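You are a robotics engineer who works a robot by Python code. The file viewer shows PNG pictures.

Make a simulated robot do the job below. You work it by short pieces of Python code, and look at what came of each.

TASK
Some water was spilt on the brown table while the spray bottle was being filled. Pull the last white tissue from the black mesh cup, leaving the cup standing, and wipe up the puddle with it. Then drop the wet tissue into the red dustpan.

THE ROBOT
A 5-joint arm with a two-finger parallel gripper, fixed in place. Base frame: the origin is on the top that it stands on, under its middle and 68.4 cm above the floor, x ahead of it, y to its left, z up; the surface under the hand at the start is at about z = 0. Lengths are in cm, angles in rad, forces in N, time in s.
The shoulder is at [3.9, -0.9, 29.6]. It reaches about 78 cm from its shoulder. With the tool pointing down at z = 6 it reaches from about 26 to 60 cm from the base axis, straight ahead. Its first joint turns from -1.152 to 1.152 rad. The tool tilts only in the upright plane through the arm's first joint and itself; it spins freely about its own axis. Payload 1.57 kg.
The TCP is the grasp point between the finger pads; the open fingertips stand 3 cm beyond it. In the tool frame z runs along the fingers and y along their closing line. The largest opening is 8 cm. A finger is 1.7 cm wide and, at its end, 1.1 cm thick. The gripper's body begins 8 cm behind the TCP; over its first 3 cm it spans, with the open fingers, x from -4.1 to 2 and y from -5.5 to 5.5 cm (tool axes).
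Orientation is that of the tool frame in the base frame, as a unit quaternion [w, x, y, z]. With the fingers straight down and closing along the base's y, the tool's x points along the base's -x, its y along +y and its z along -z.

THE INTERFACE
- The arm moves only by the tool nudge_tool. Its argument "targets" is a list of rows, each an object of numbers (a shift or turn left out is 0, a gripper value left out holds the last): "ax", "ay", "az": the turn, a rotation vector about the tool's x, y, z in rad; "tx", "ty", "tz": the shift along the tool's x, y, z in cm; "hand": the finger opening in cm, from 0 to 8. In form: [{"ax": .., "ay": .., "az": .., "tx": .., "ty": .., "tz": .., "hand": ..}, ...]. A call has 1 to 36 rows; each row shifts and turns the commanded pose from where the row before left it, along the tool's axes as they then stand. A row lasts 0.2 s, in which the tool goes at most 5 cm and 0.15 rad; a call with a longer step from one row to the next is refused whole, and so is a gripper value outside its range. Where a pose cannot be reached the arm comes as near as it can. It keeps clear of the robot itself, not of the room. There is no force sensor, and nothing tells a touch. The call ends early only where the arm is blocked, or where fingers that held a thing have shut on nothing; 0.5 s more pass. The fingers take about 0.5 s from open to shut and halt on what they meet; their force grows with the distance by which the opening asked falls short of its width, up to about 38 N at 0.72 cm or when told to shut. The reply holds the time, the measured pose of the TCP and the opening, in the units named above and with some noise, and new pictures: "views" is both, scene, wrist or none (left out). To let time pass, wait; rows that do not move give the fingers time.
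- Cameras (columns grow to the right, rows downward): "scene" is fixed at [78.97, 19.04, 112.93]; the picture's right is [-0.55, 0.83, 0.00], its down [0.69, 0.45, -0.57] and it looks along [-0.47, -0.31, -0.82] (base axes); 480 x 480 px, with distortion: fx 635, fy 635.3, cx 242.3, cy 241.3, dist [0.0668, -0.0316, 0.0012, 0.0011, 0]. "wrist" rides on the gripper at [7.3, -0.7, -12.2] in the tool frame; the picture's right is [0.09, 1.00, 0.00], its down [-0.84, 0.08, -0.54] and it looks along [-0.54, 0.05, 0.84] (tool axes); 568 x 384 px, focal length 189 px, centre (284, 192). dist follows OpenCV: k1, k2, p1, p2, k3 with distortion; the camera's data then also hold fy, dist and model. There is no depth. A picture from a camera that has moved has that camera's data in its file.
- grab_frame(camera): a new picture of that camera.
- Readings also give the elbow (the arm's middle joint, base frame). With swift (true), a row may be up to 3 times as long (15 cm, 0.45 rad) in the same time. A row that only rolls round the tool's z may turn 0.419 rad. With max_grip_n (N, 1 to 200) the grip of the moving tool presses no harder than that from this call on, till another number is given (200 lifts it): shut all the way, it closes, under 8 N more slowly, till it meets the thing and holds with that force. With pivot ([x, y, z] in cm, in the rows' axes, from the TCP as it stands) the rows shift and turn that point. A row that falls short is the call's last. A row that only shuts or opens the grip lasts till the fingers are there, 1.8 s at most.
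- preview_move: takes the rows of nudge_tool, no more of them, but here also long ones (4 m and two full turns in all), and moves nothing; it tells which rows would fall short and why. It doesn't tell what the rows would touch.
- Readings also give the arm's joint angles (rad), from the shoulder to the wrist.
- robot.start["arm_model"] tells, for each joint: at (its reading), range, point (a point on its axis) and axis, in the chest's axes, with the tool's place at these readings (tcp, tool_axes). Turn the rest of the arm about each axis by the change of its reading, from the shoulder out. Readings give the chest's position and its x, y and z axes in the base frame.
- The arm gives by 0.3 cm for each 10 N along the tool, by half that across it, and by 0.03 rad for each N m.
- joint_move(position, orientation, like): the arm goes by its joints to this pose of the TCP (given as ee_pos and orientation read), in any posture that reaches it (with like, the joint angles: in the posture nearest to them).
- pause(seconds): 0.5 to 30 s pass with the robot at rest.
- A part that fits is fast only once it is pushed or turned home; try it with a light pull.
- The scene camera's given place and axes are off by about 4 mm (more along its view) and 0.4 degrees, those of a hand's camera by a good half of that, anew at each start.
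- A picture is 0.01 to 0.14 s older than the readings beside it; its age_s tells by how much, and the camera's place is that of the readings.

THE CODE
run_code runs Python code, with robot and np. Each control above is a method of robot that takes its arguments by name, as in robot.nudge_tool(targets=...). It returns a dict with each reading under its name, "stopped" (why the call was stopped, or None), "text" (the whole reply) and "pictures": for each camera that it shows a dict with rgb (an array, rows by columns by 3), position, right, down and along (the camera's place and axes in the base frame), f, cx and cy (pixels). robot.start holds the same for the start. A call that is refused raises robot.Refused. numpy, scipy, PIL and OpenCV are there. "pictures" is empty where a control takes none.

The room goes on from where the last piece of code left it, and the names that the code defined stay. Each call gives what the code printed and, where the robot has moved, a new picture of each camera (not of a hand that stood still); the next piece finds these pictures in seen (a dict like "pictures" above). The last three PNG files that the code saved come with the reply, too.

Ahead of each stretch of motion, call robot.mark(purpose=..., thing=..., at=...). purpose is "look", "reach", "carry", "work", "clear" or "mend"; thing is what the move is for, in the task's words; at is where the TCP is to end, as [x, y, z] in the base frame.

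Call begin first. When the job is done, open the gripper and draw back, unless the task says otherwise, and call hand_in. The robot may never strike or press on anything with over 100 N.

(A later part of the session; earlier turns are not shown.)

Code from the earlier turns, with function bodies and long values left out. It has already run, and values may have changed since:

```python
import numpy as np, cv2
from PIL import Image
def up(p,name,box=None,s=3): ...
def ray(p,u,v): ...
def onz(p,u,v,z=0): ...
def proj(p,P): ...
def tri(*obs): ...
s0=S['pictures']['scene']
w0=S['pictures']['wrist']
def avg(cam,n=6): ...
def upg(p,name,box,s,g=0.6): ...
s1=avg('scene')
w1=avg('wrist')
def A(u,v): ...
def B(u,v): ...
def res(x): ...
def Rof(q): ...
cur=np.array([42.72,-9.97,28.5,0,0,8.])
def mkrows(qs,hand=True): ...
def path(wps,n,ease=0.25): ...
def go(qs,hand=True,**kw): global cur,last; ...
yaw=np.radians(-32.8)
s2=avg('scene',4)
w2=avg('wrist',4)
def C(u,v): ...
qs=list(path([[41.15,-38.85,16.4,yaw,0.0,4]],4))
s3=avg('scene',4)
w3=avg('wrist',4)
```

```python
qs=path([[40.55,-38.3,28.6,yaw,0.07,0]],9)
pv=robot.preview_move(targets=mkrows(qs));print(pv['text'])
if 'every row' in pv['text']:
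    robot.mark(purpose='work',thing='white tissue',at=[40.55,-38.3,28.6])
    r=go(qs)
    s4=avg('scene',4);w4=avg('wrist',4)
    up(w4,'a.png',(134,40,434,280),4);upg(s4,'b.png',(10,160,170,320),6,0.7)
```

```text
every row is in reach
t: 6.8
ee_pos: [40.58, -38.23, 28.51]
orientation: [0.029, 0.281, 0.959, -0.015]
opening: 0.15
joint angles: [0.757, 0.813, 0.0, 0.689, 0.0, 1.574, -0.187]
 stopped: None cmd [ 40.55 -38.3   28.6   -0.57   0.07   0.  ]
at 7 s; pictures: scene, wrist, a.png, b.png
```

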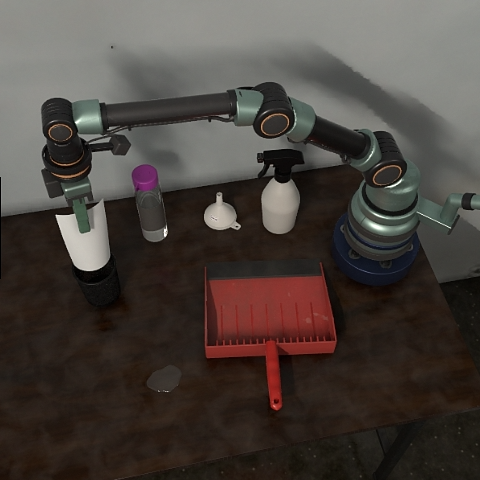

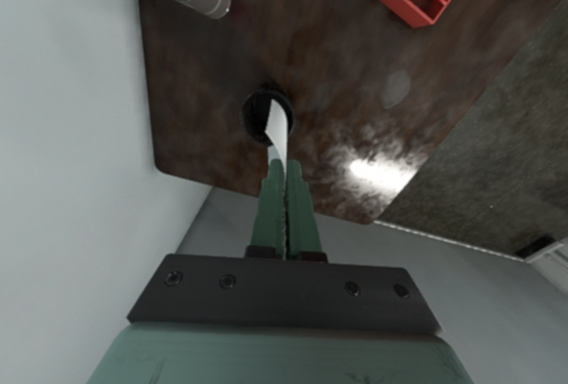

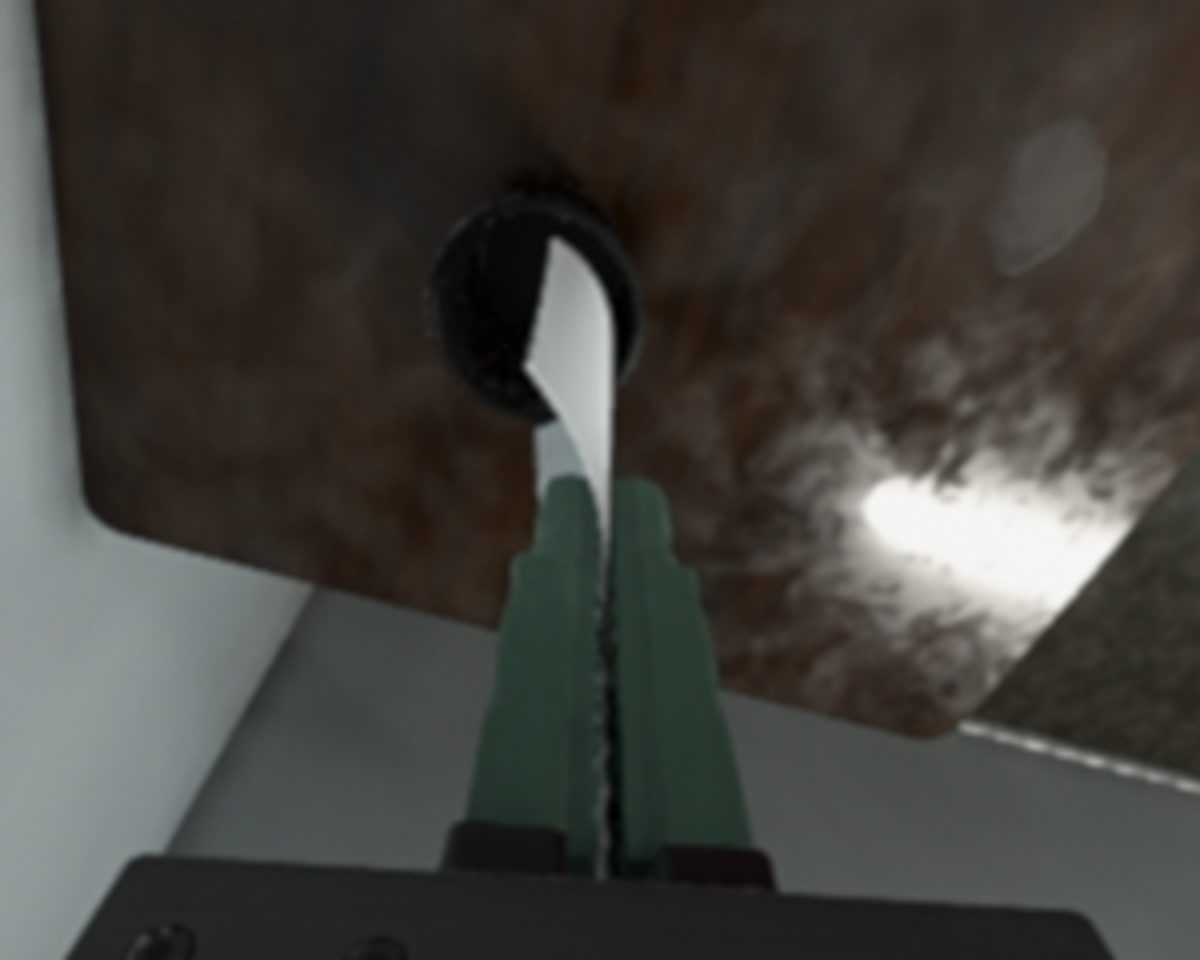

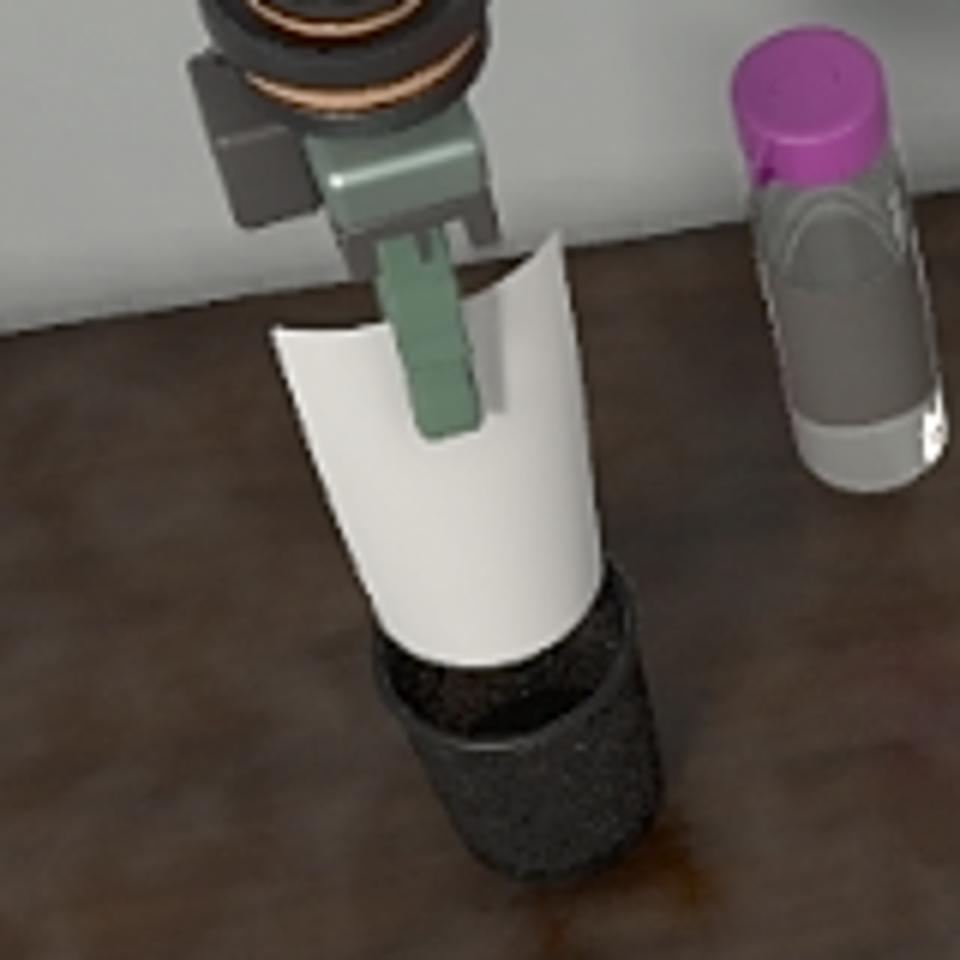

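```python
def D(u,v): return (10+u/6-.5,160+v/6-.5)
print(tri((s4,*D(603,570)),(w4,*C(553,236))),tri((s4,*D(559,230)),(w4,*C(525,367))))
P0=np.array([47.7,-18.95]);dv=np.array([-np.sin(yaw),np.cos(yaw)]);ev=np.array([np.cos(yaw),np.sin(yaw)])
def Q(s,e,z,tilt=0,hand=0):
    p=P0+s*dv+e*ev;return [p[0],p[1],z,yaw,tilt,hand]
def SE(p): return np.array([(np.array(p)[:2]-P0)@dv,(np.array(p)[:2]-P0)@ev])
print(SE(cur),SE([40,-15]),SE([39.7,-41.3]))
qs=path([Q(-15.5,3,27.3,0.05),Q(-11.5,0.8,21,0.01),Q(-8,0,16.2),Q(-2.8,0,13.8),Q(0,0,11.5),Q(2.3,0,8.5),Q(4,0,5.5)],20,0.15)
print(np.round(qs,2))
print(robot.preview_move(targets=mkrows(qs))['text'])
```

```text
(array([ 37.21, -38.68,  12.13]), [0.02, 0.02]) (array([ 36.38, -37.21,  29.5 ]), [0.05, 0.05])
[-20.13817748   4.47200265] [-0.85091514 -8.61211028] [-23.12032927   5.38264567]
[[ 40.73 -37.73  28.56  -0.57   0.07   0.  ]
 [ 41.12 -36.49  28.36  -0.57   0.06   0.  ]
 [ 41.62 -34.74  27.82  -0.57   0.06   0.  ]
 [ 41.87 -33.18  27.04  -0.57   0.05   0.  ]
 [ 41.95 -31.9   25.69  -0.57   0.04   0.  ]
 [ 42.01 -30.78  23.89  -0.57   0.02   0.  ]
 [ 42.08 -29.69  21.99  -0.57   0.01   0.  ]
 [ 42.22 -28.57  20.28  -0.57   0.01   0.  ]
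 [ 42.56 -27.49  18.52  -0.57   0.     0.  ]
 [ 43.05 -26.36  16.91  -0.57   0.     0.  ]
 [ 43.68 -25.06  15.75  -0.57   0.     0.  ]
 [ 44.68 -23.49  14.96  -0.57   0.     0.  ]
 [ 45.79 -21.89  14.18  -0.57   0.     0.  ]
 [ 46.72 -20.48  13.12  -0.57   0.     0.  ]
 [ 47.54 -19.19  11.79  -0.57   0.     0.  ]
 [ 48.26 -18.08  10.29  -0.57   0.     0.  ]
 [ 48.9  -17.1    8.64  -0.57   0.     0.  ]
 [ 49.43 -16.27   7.05  -0.57   0.     0.  ]
 [ 49.74 -15.79   5.98  -0.57   0.     0.  ]
 [ 49.87 -15.59   5.5   -0.57   0.     0.  ]]
every row is in reach
at 7 s; pictures: scene, wrist
```

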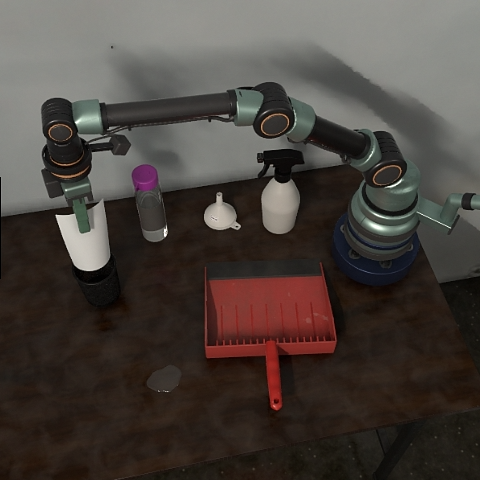

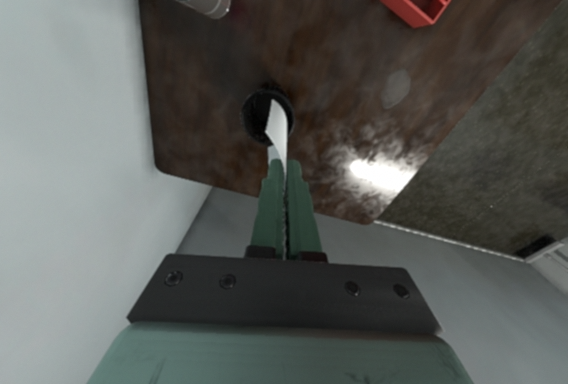

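```python
q1=Q(-8.5,0,17)
robot.mark(purpose='carry',thing='white tissue',at=[float(x) for x in q1[:3]])
r=go(path([Q(-15.2,3,27.3,0.05),Q(-11.3,0.8,21.5,0.01),q1],9))
q2=Q(1.8,0,9.5)
robot.mark(purpose='work',thing='puddle',at=[float(x) for x in q2[:3]])
r=go(path([Q(-6.5,0,15.6),Q(-2.8,0,13.8),Q(0,0,11.6),q2],8))
def look(sb=(90,280,250,440),wb=(134,40,434,280)):
    global sn,wn
    sn=avg('scene',4);wn=avg('wrist',4)
    upg(wn,'a.png',wb,4,0.8);upg(sn,'b.png',sb,6,0.7)
look()
```

```text
t: 8.8
ee_pos: [43.02, -26.0, 16.94]
orientation: [0.001, 0.281, 0.96, 0.0]
opening: 0.15
joint angles: [0.545, 0.658, 0.0, 1.33, 0.0, 1.148, 0.026]
 stopped: None cmd [ 43.1  -26.09  17.    -0.57  -0.     0.  ]
t: 10.9
ee_pos: [48.66, -17.37, 9.52]
orientation: [0.001, 0.282, 0.959, 0.0]
opening: 0.15
joint angles: [0.344, 0.84, 0.0, 1.29, 0.0, 1.009, 0.227]
 stopped: None cmd [ 48.68 -17.44   9.5   -0.57   0.     0.  ]
at 11 s; pictures: scene, wrist, a.png, b.png
```

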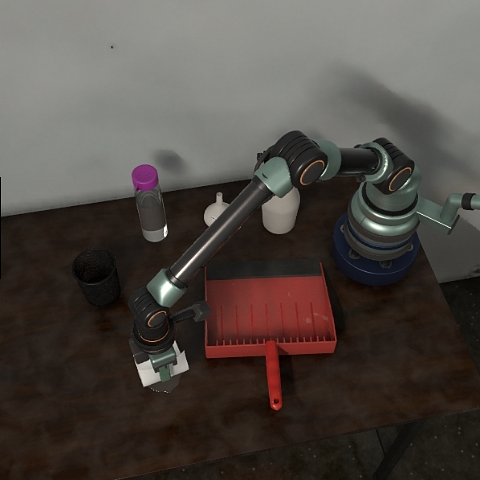

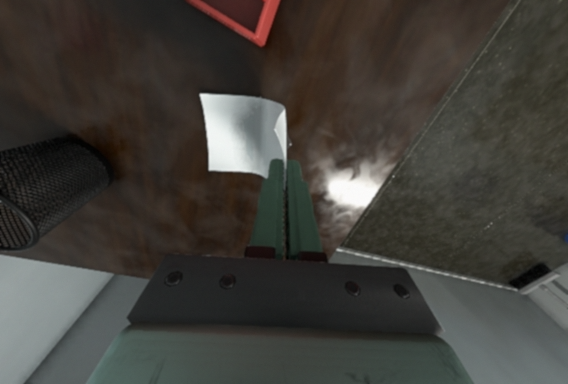

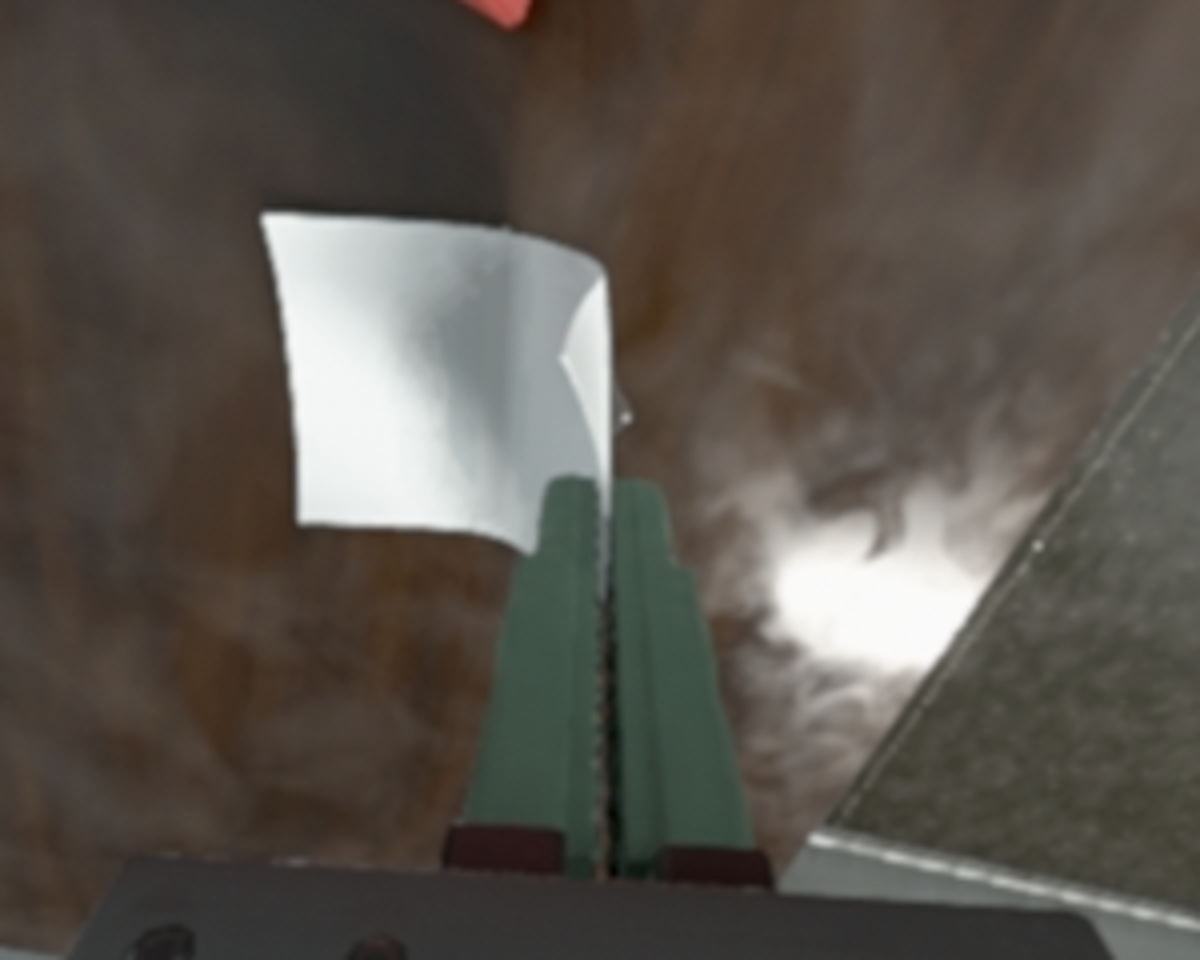

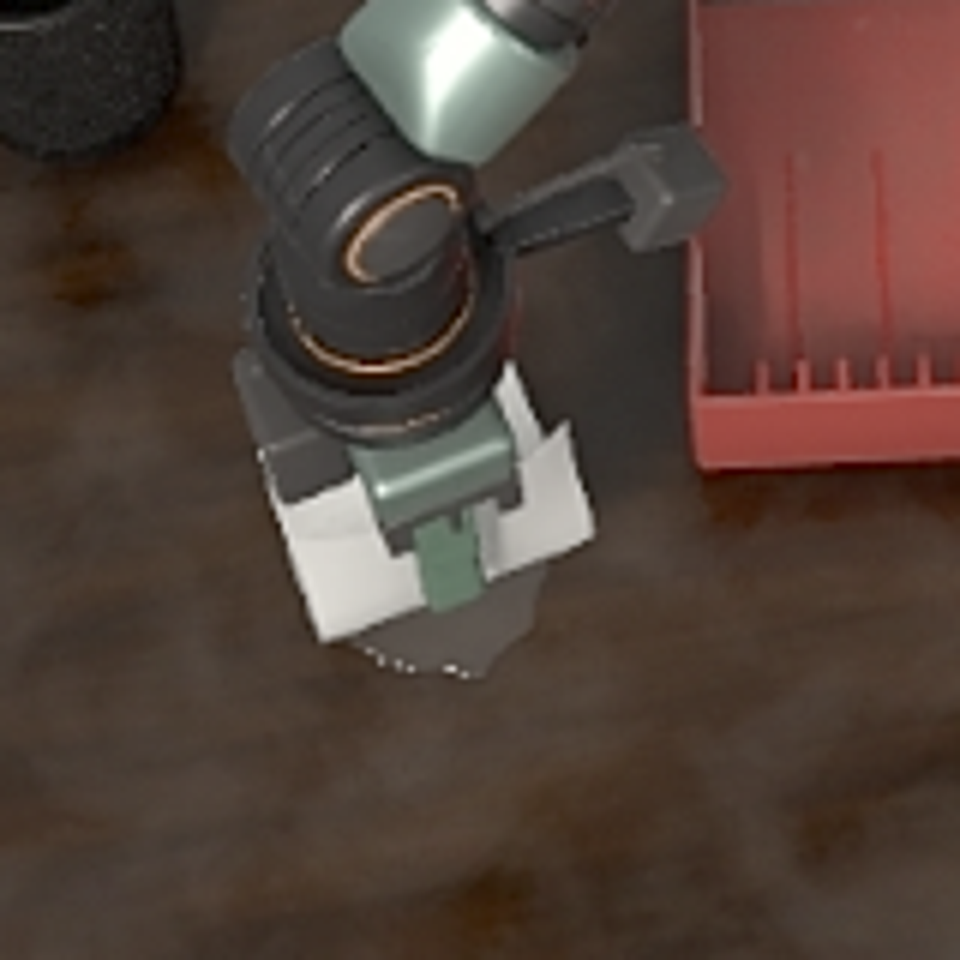

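```python
for uv in [(262,212),(290,370),(298,523)]:
    print(SE(onz(wn,*C(*uv),0.2)).round(2),SE(onz(wn,*C(*uv),1.5)).round(2))
q3=Q(4.5,0,4.2)
robot.mark(purpose='work',thing='puddle',at=[float(x) for x in q3[:3]])
r=go(path([Q(2.9,0,6.5),q3],7))
look()
```

```text
[-7.07 -4.23] [-6.56 -4.39]
[-6.88 -0.3 ] [-6.39 -0.71]
[-7.25  4.5 ] [-6.74  3.8 ]
t: 12.8
ee_pos: [50.18, -15.12, 4.08]
orientation: [0.002, 0.281, 0.96, 0.0]
opening: 0.15
joint angles: [0.293, 0.983, 0.0, 1.234, 0.0, 0.922, 0.279]
 stopped: None cmd [ 50.14 -15.17   4.2   -0.57   0.     0.  ]
at 13 s; pictures: scene, wrist, a.png, b.png
```

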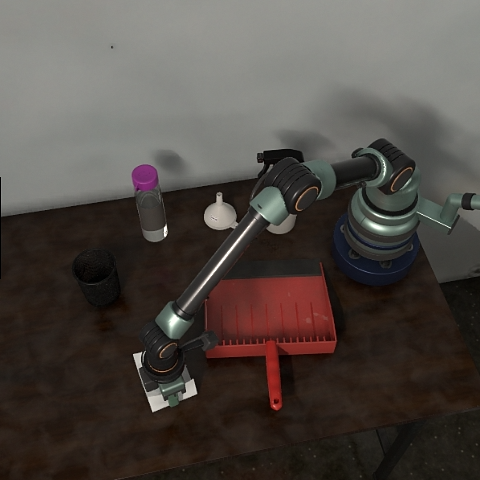

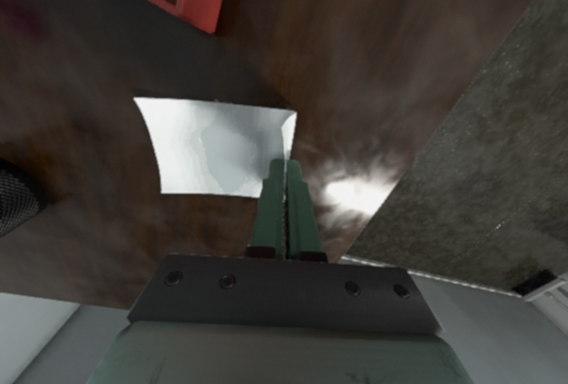

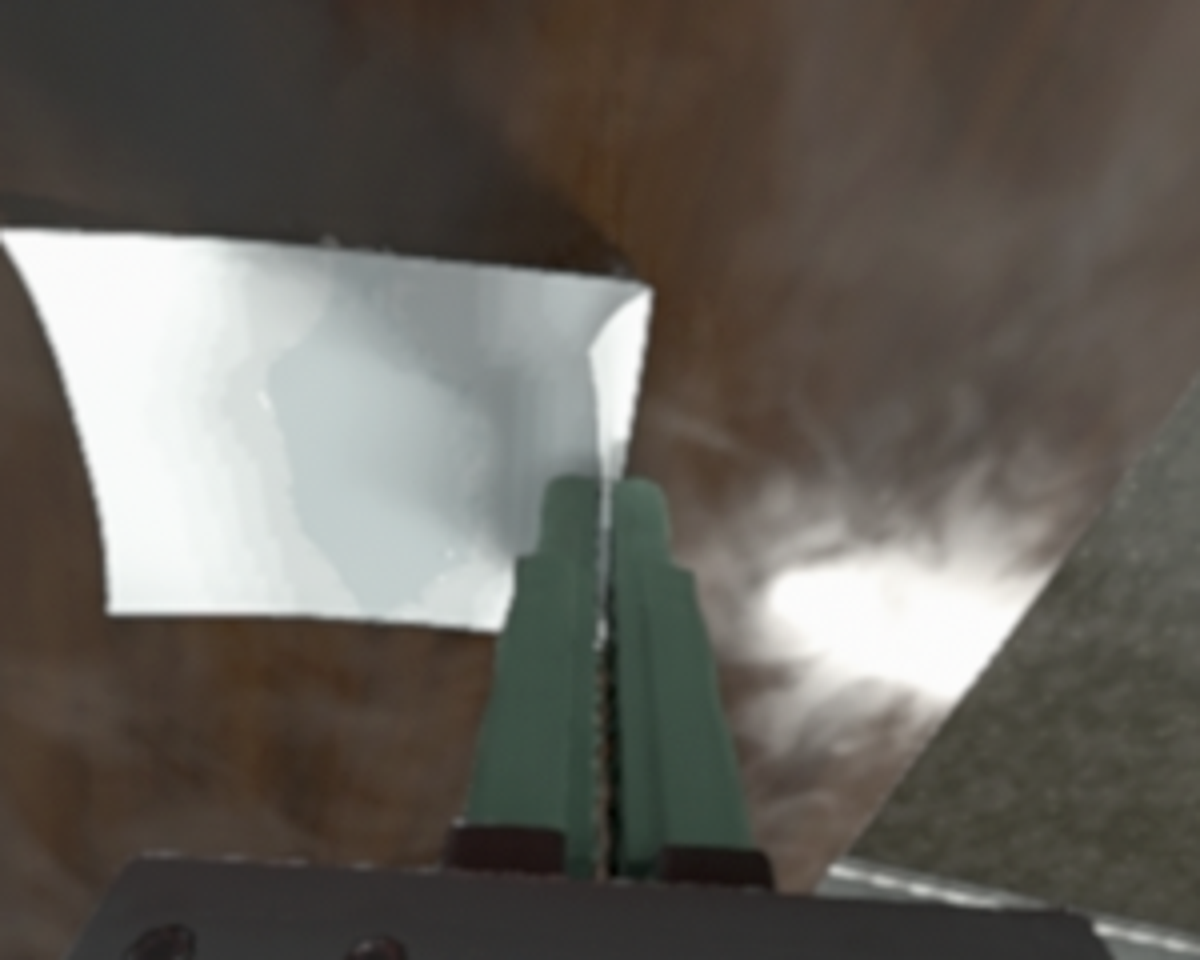

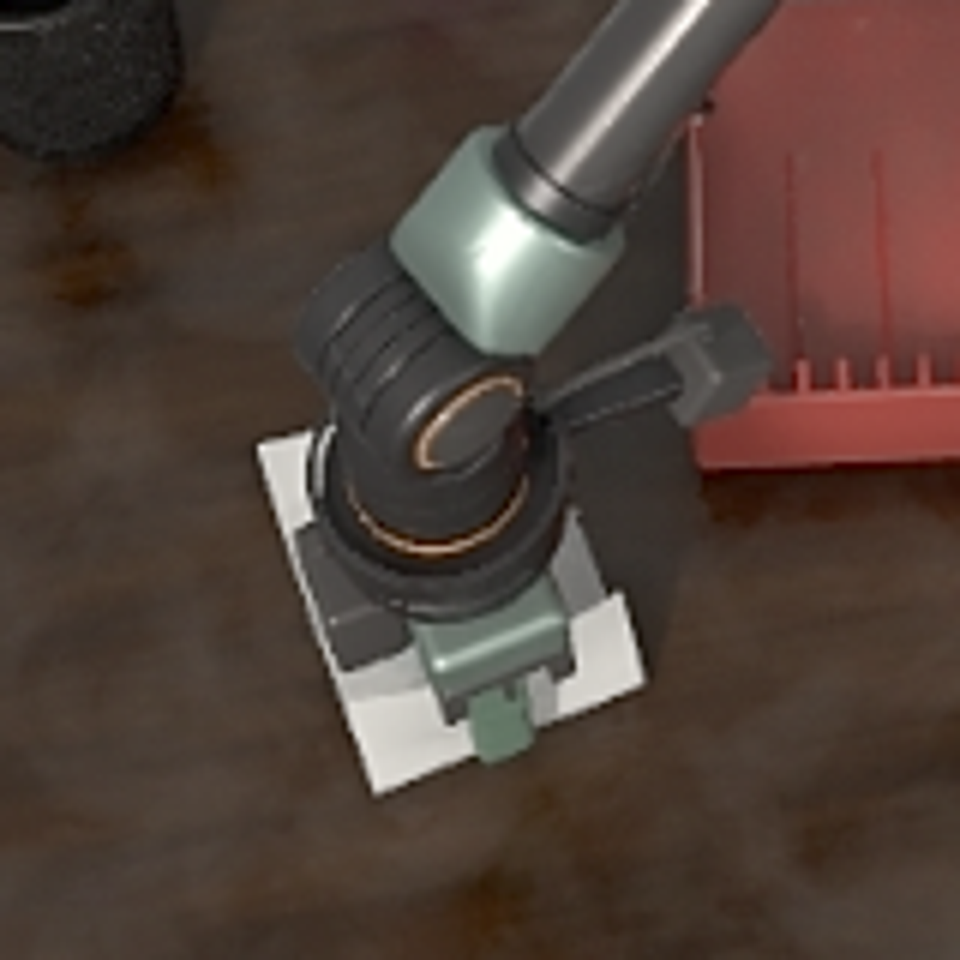

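```python
def ortho(p,name=None,z=0.1,sr=(-12,14),er=(-9,9),k=40,g=1.0):
    ss,ee=np.meshgrid(np.arange(sr[0],sr[1],1/k),np.arange(er[0],er[1],1/k))
    XY=P0+ss[...,None]*dv+ee[...,None]*ev
    uv=proj(p,np.c_[XY.reshape(-1,2),np.full(ss.size,z)]).reshape(*ss.shape,2).astype(np.float32)
    im=cv2.remap(p['rgb'],uv[...,0],uv[...,1],cv2.INTER_CUBIC)
    im=np.ascontiguousarray((255*(im/255.)**g).astype(np.uint8))
    for s in range(sr[0],sr[1],2):
        cv2.line(im,((s-sr[0])*k,0),((s-sr[0])*k,10),(255,255,0),1);cv2.putText(im,str(s),((s-sr[0])*k-8,26),0,0.45,(255,255,0),1)
    for e in range(er[0]+1,er[1],2):
        cv2.line(im,(0,(e-er[0])*k),(10,(e-er[0])*k),(255,255,0),1);cv2.putText(im,str(e),(12,(e-er[0])*k+5),0,0.45,(255,255,0),1)
    if name: Image.fromarray(im).save(name)
    return im
wa=wn;ortho(wa,'c.png')
print(robot.pause(seconds=2)['t'])
wn=avg('wrist',4);ortho(wn,'d.png');ortho(s1,'e.png',g=0.6)
```

```text
14.8
at 15 s; pictures: scene, wrist, c.png, d.png, e.png
```

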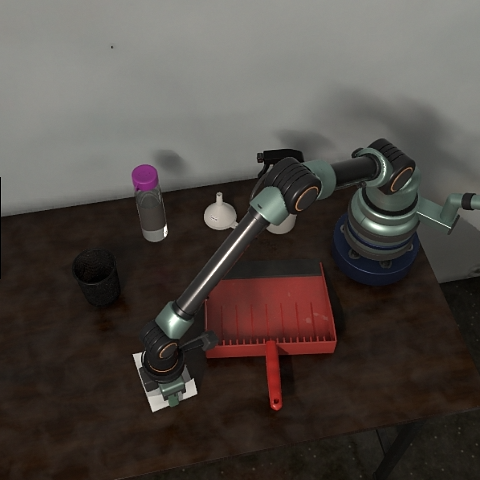

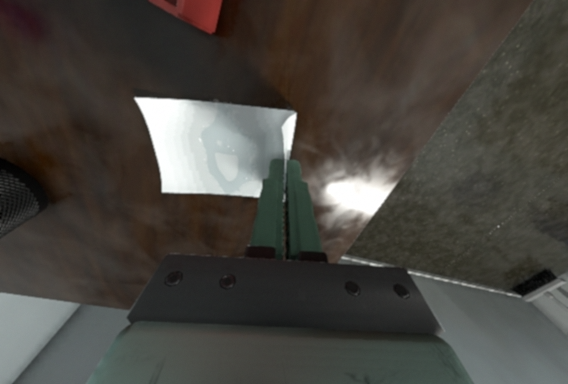

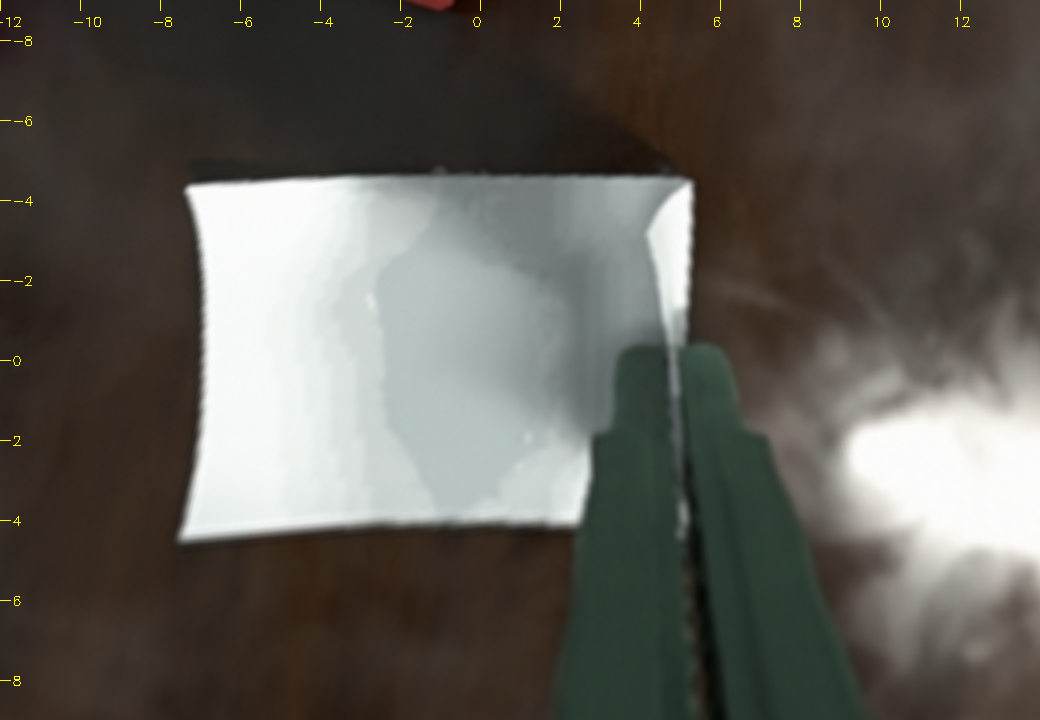

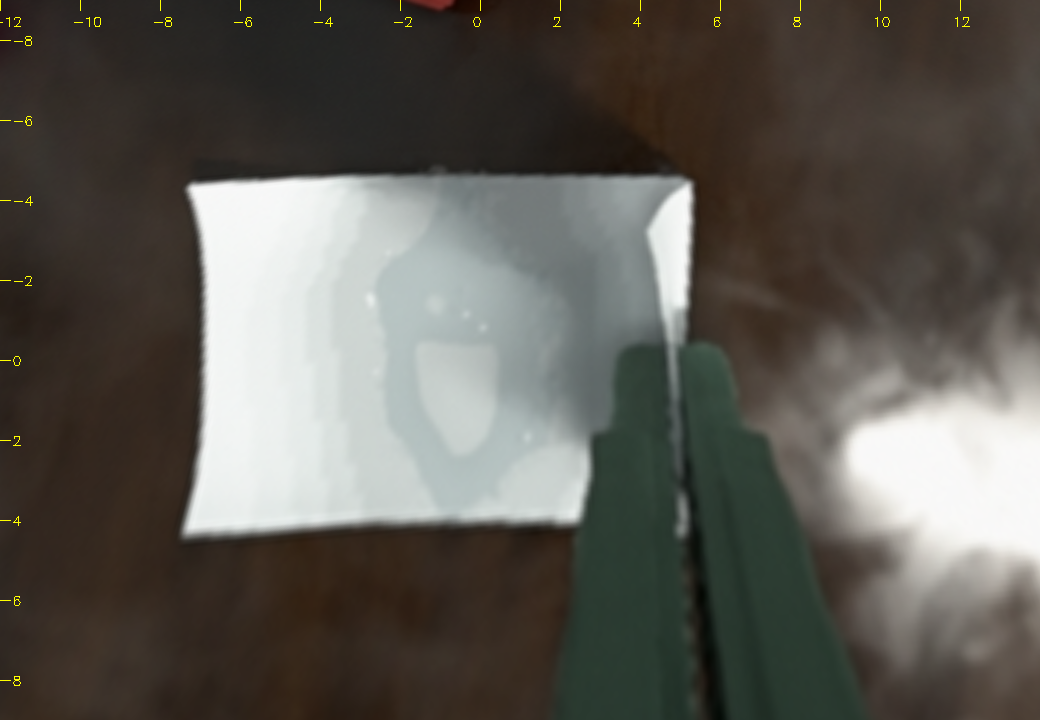

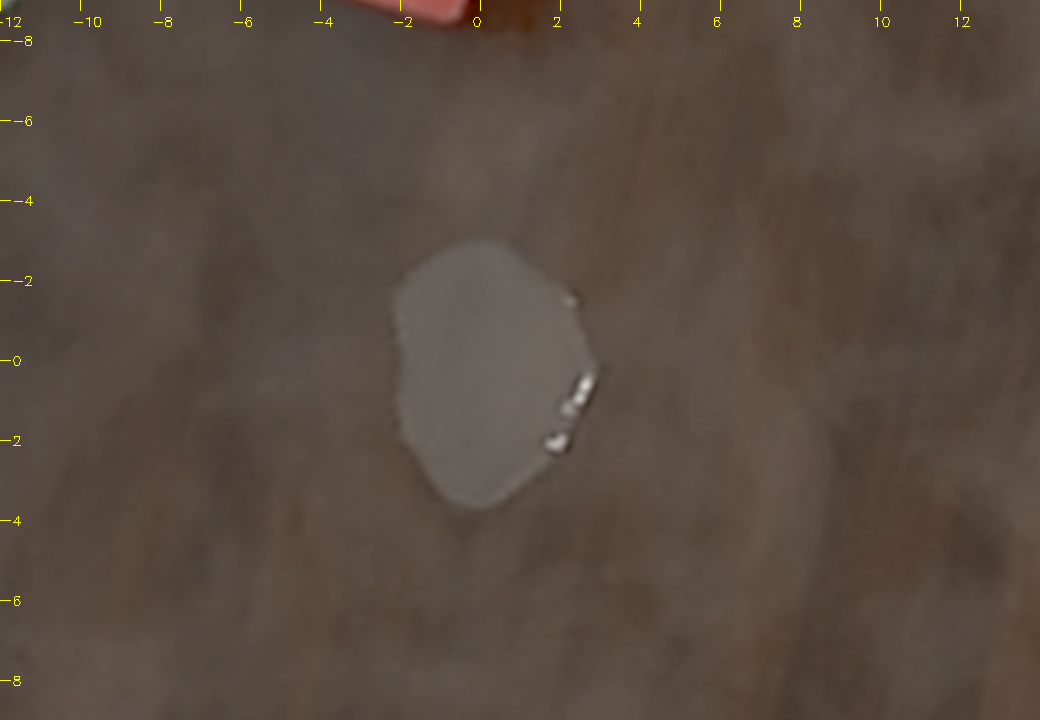

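```python
q=Q(6.8,-1.2,4.0)
robot.mark(purpose='work',thing='puddle',at=[float(x) for x in q[:3]])
r=go(path([Q(5.3,-1.1,4.0),q],9))
wn=avg('wrist',4);sn=avg('scene',4);ortho(wn,'d.png',g=0.9);ortho(sn,'e.png',g=0.6)
```

```text
t: 16.8
ee_pos: [50.22, -12.64, 4.02]
orientation: [0.002, 0.281, 0.96, 0.0]
opening: 0.15
joint angles: [0.246, 0.965, 0.0, 1.271, 0.0, 0.902, 0.325]
 stopped: None cmd [ 50.37 -12.58   4.    -0.57   0.     0.  ]
at 17 s; pictures: scene, wrist, d.png, e.png
```

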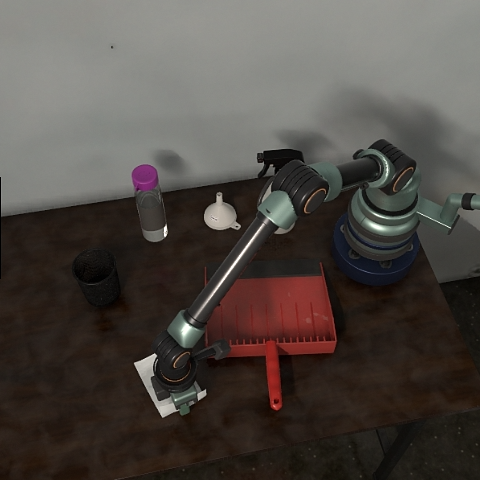

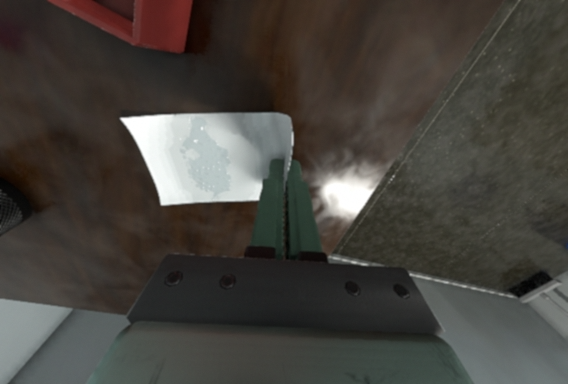

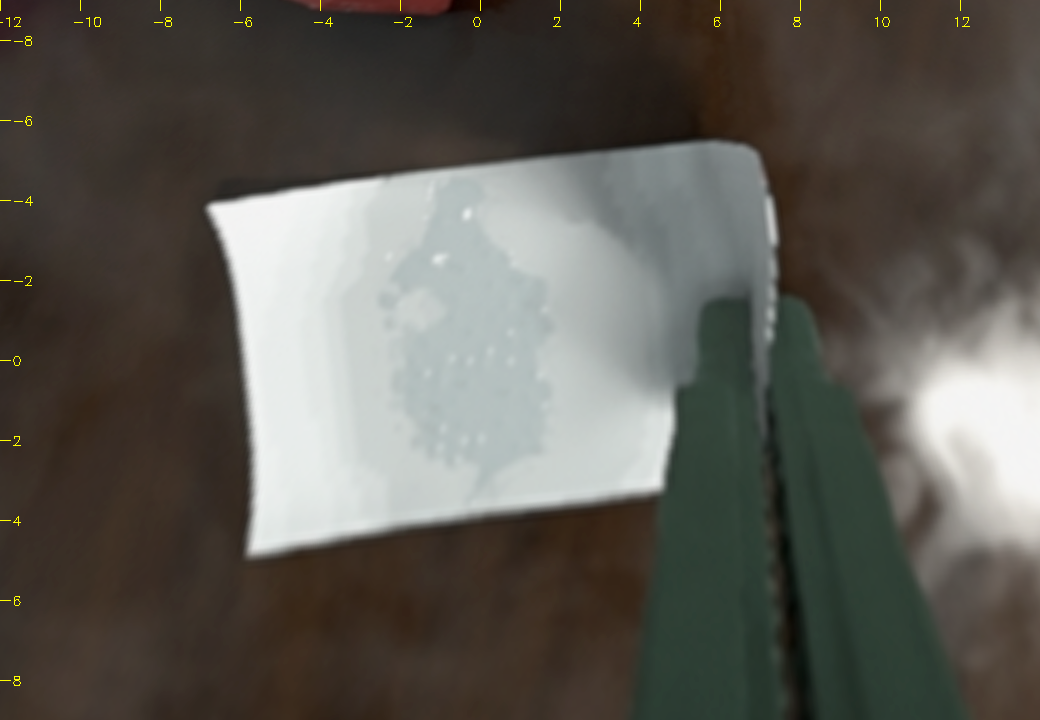

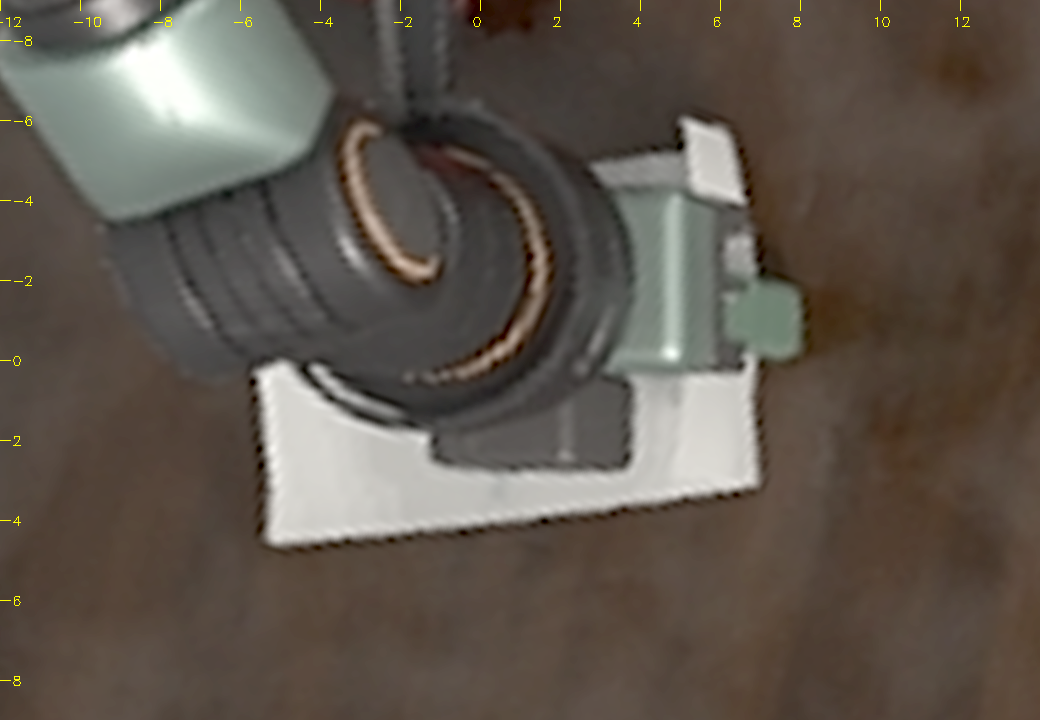

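```python
print(robot.pause(seconds=2)['t'])
wn=avg('wrist',4);ortho(wn,'d.png',g=1.3)
```

```text
18.8
at 19 s; pictures: scene, wrist, d.png
```

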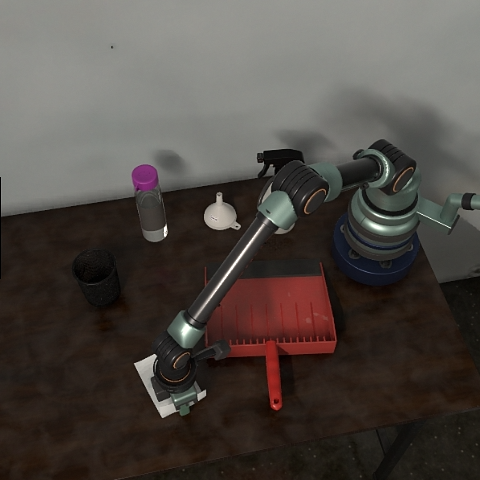

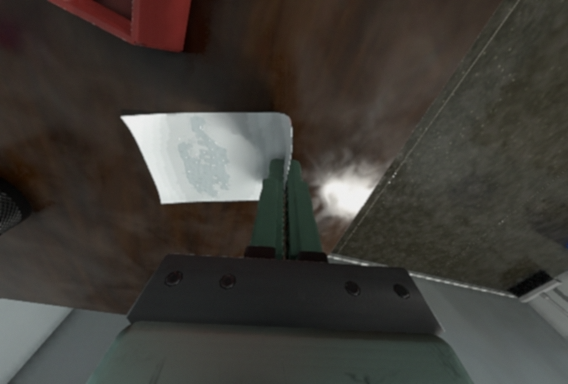

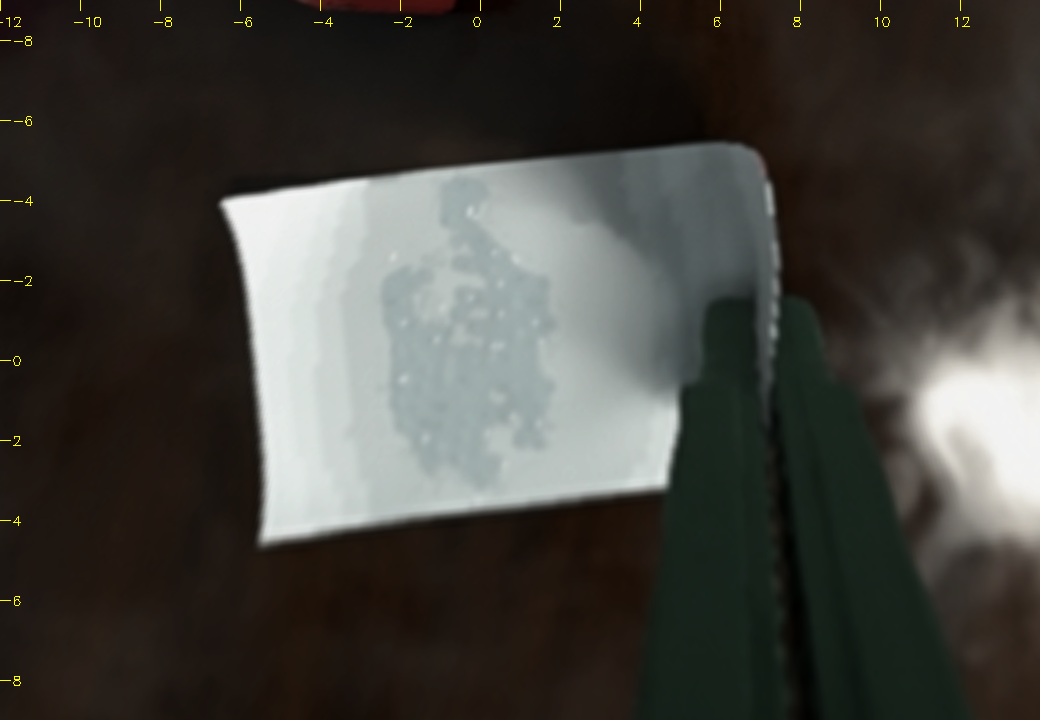

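```python
q=Q(9.3,-1.3,4.0)
robot.mark(purpose='work',thing='puddle',at=[float(x) for x in q[:3]])
r=go(path([q],13,0.1))
wn=avg('wrist',4);sn=avg('scene',4);ortho(wn,'d.png',g=1.0);ortho(sn,'e.png',g=0.6)
```

```text
t: 21.6
ee_pos: [51.74, -10.48, 3.93]
orientation: [0.002, 0.281, 0.96, 0.0]
opening: 0.15
joint angles: [0.199, 0.998, 0.0, 1.21, 0.0, 0.932, 0.372]
 stopped: None cmd [ 51.65 -10.43   4.    -0.57   0.     0.  ]
at 22 s; pictures: scene, wrist, d.png, e.png
```

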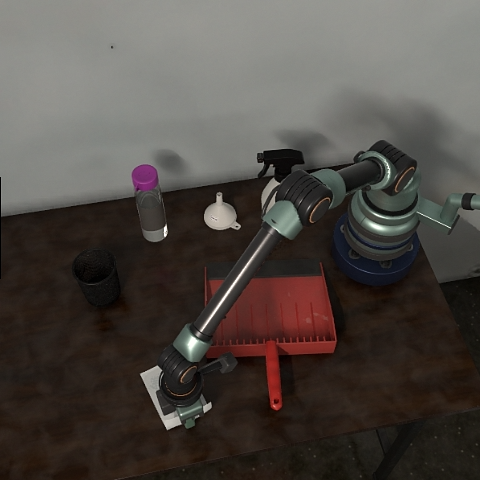

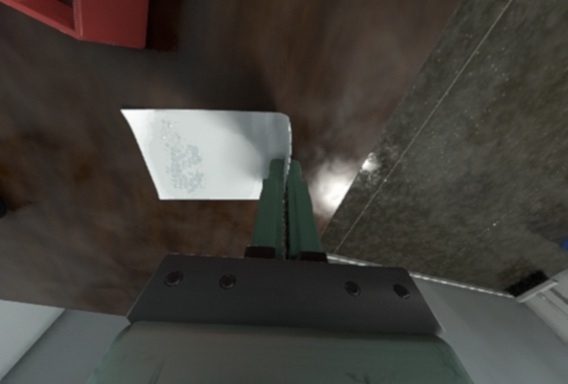

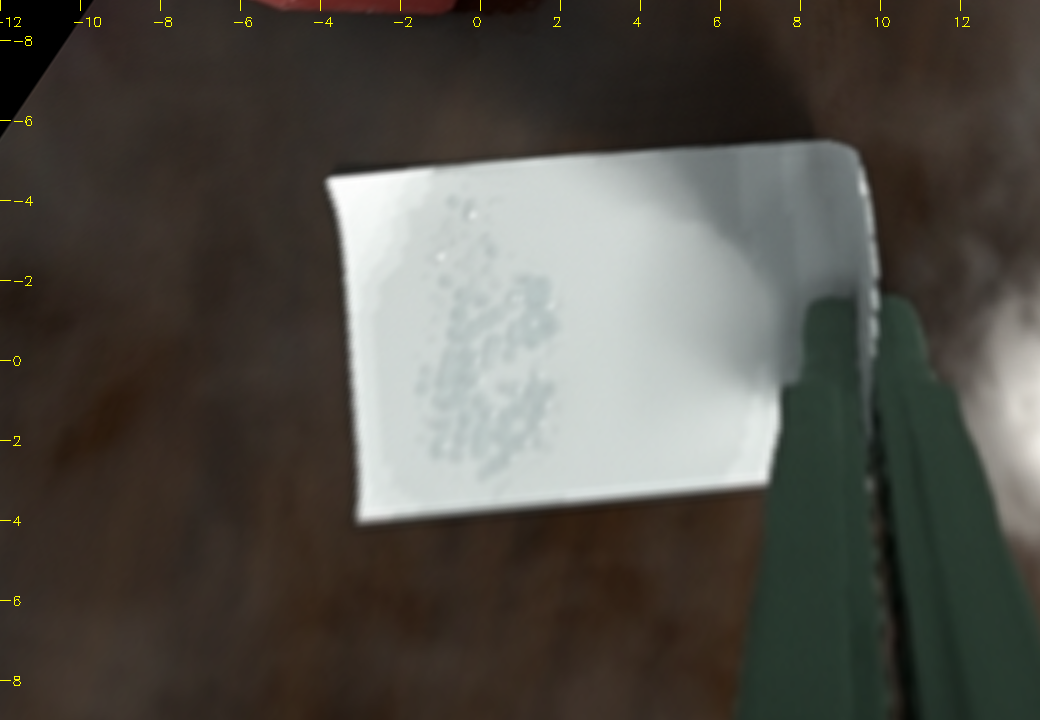

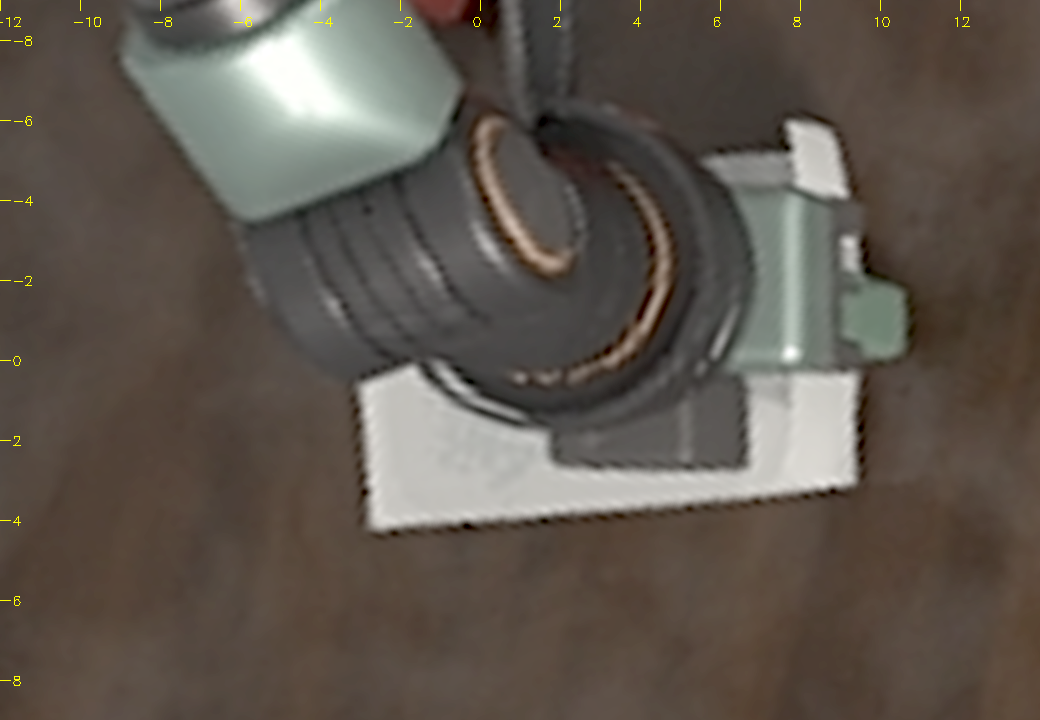

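```python
q=Q(10.4,-1.3,4.0)
robot.mark(purpose='work',thing='puddle',at=[float(x) for x in q[:3]])
r=go(path([q],15,0.1))
wn=avg('wrist',4);sn=avg('scene',4);ortho(wn,'d.png',g=1.3)
```

```text
t: 25.1
ee_pos: [52.31, -9.38, 4.09]
orientation: [0.001, 0.281, 0.96, 0.001]
opening: 0.15
joint angles: [0.178, 1.014, 0.0, 1.18, 0.0, 0.944, 0.393]
 stopped: None cmd [52.24 -9.5   4.   -0.57  0.    0.  ]
at 25 s; pictures: scene, wrist, d.png
```

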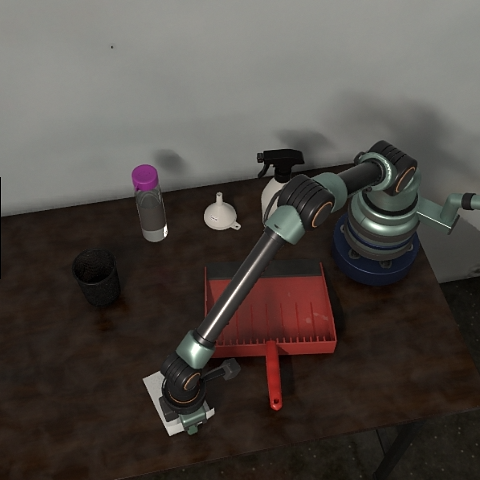

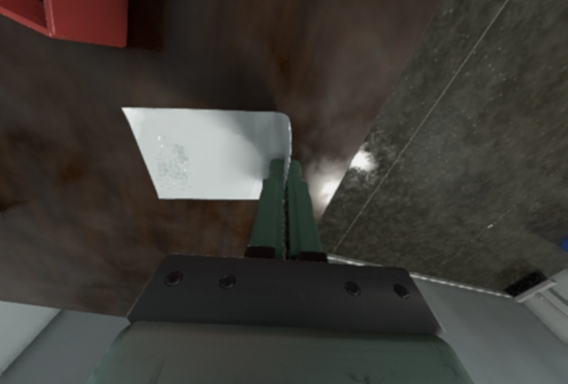

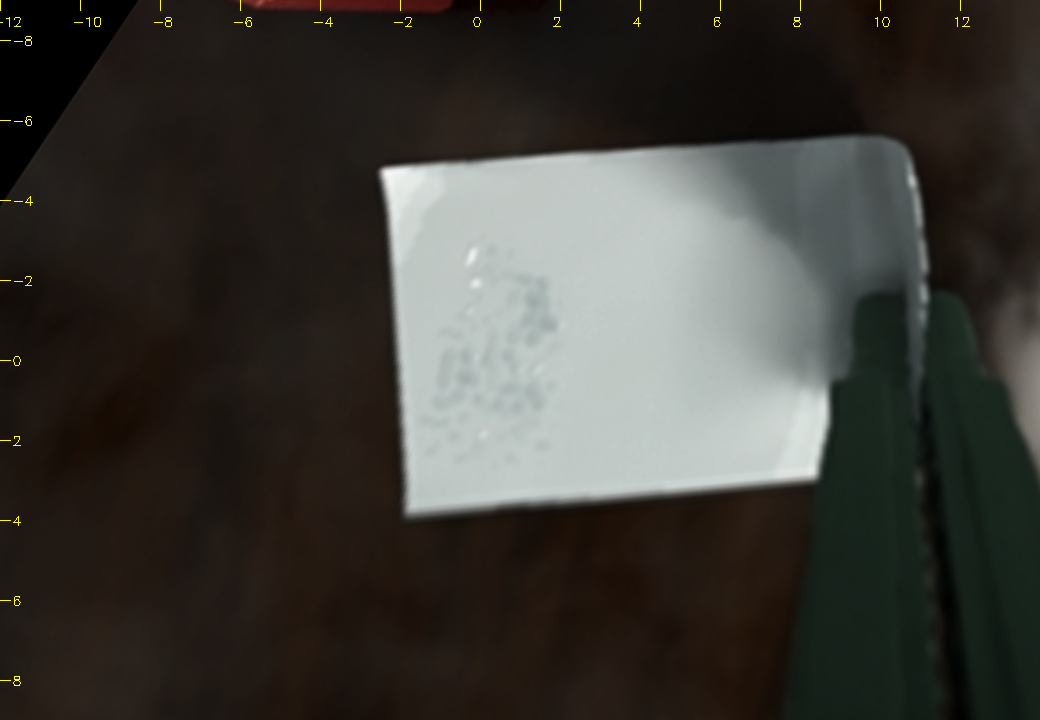

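```python
def zoomw(p): 
    im=ortho(p,None,sr=(-4,6),er=(-6,5),k=50).astype(float)
    return np.clip((im-150)*2.8,0,255).astype(np.uint8)
z0=zoomw(wn)
print(robot.pause(seconds=5)['t'])
wn=avg('wrist',4);ortho(wn,'d.png',g=1.3)
Image.fromarray(np.hstack([z0,zoomw(wn)])).save('e.png')
```

```text
30.1
at 30 s; pictures: scene, wrist, d.png, e.png
```

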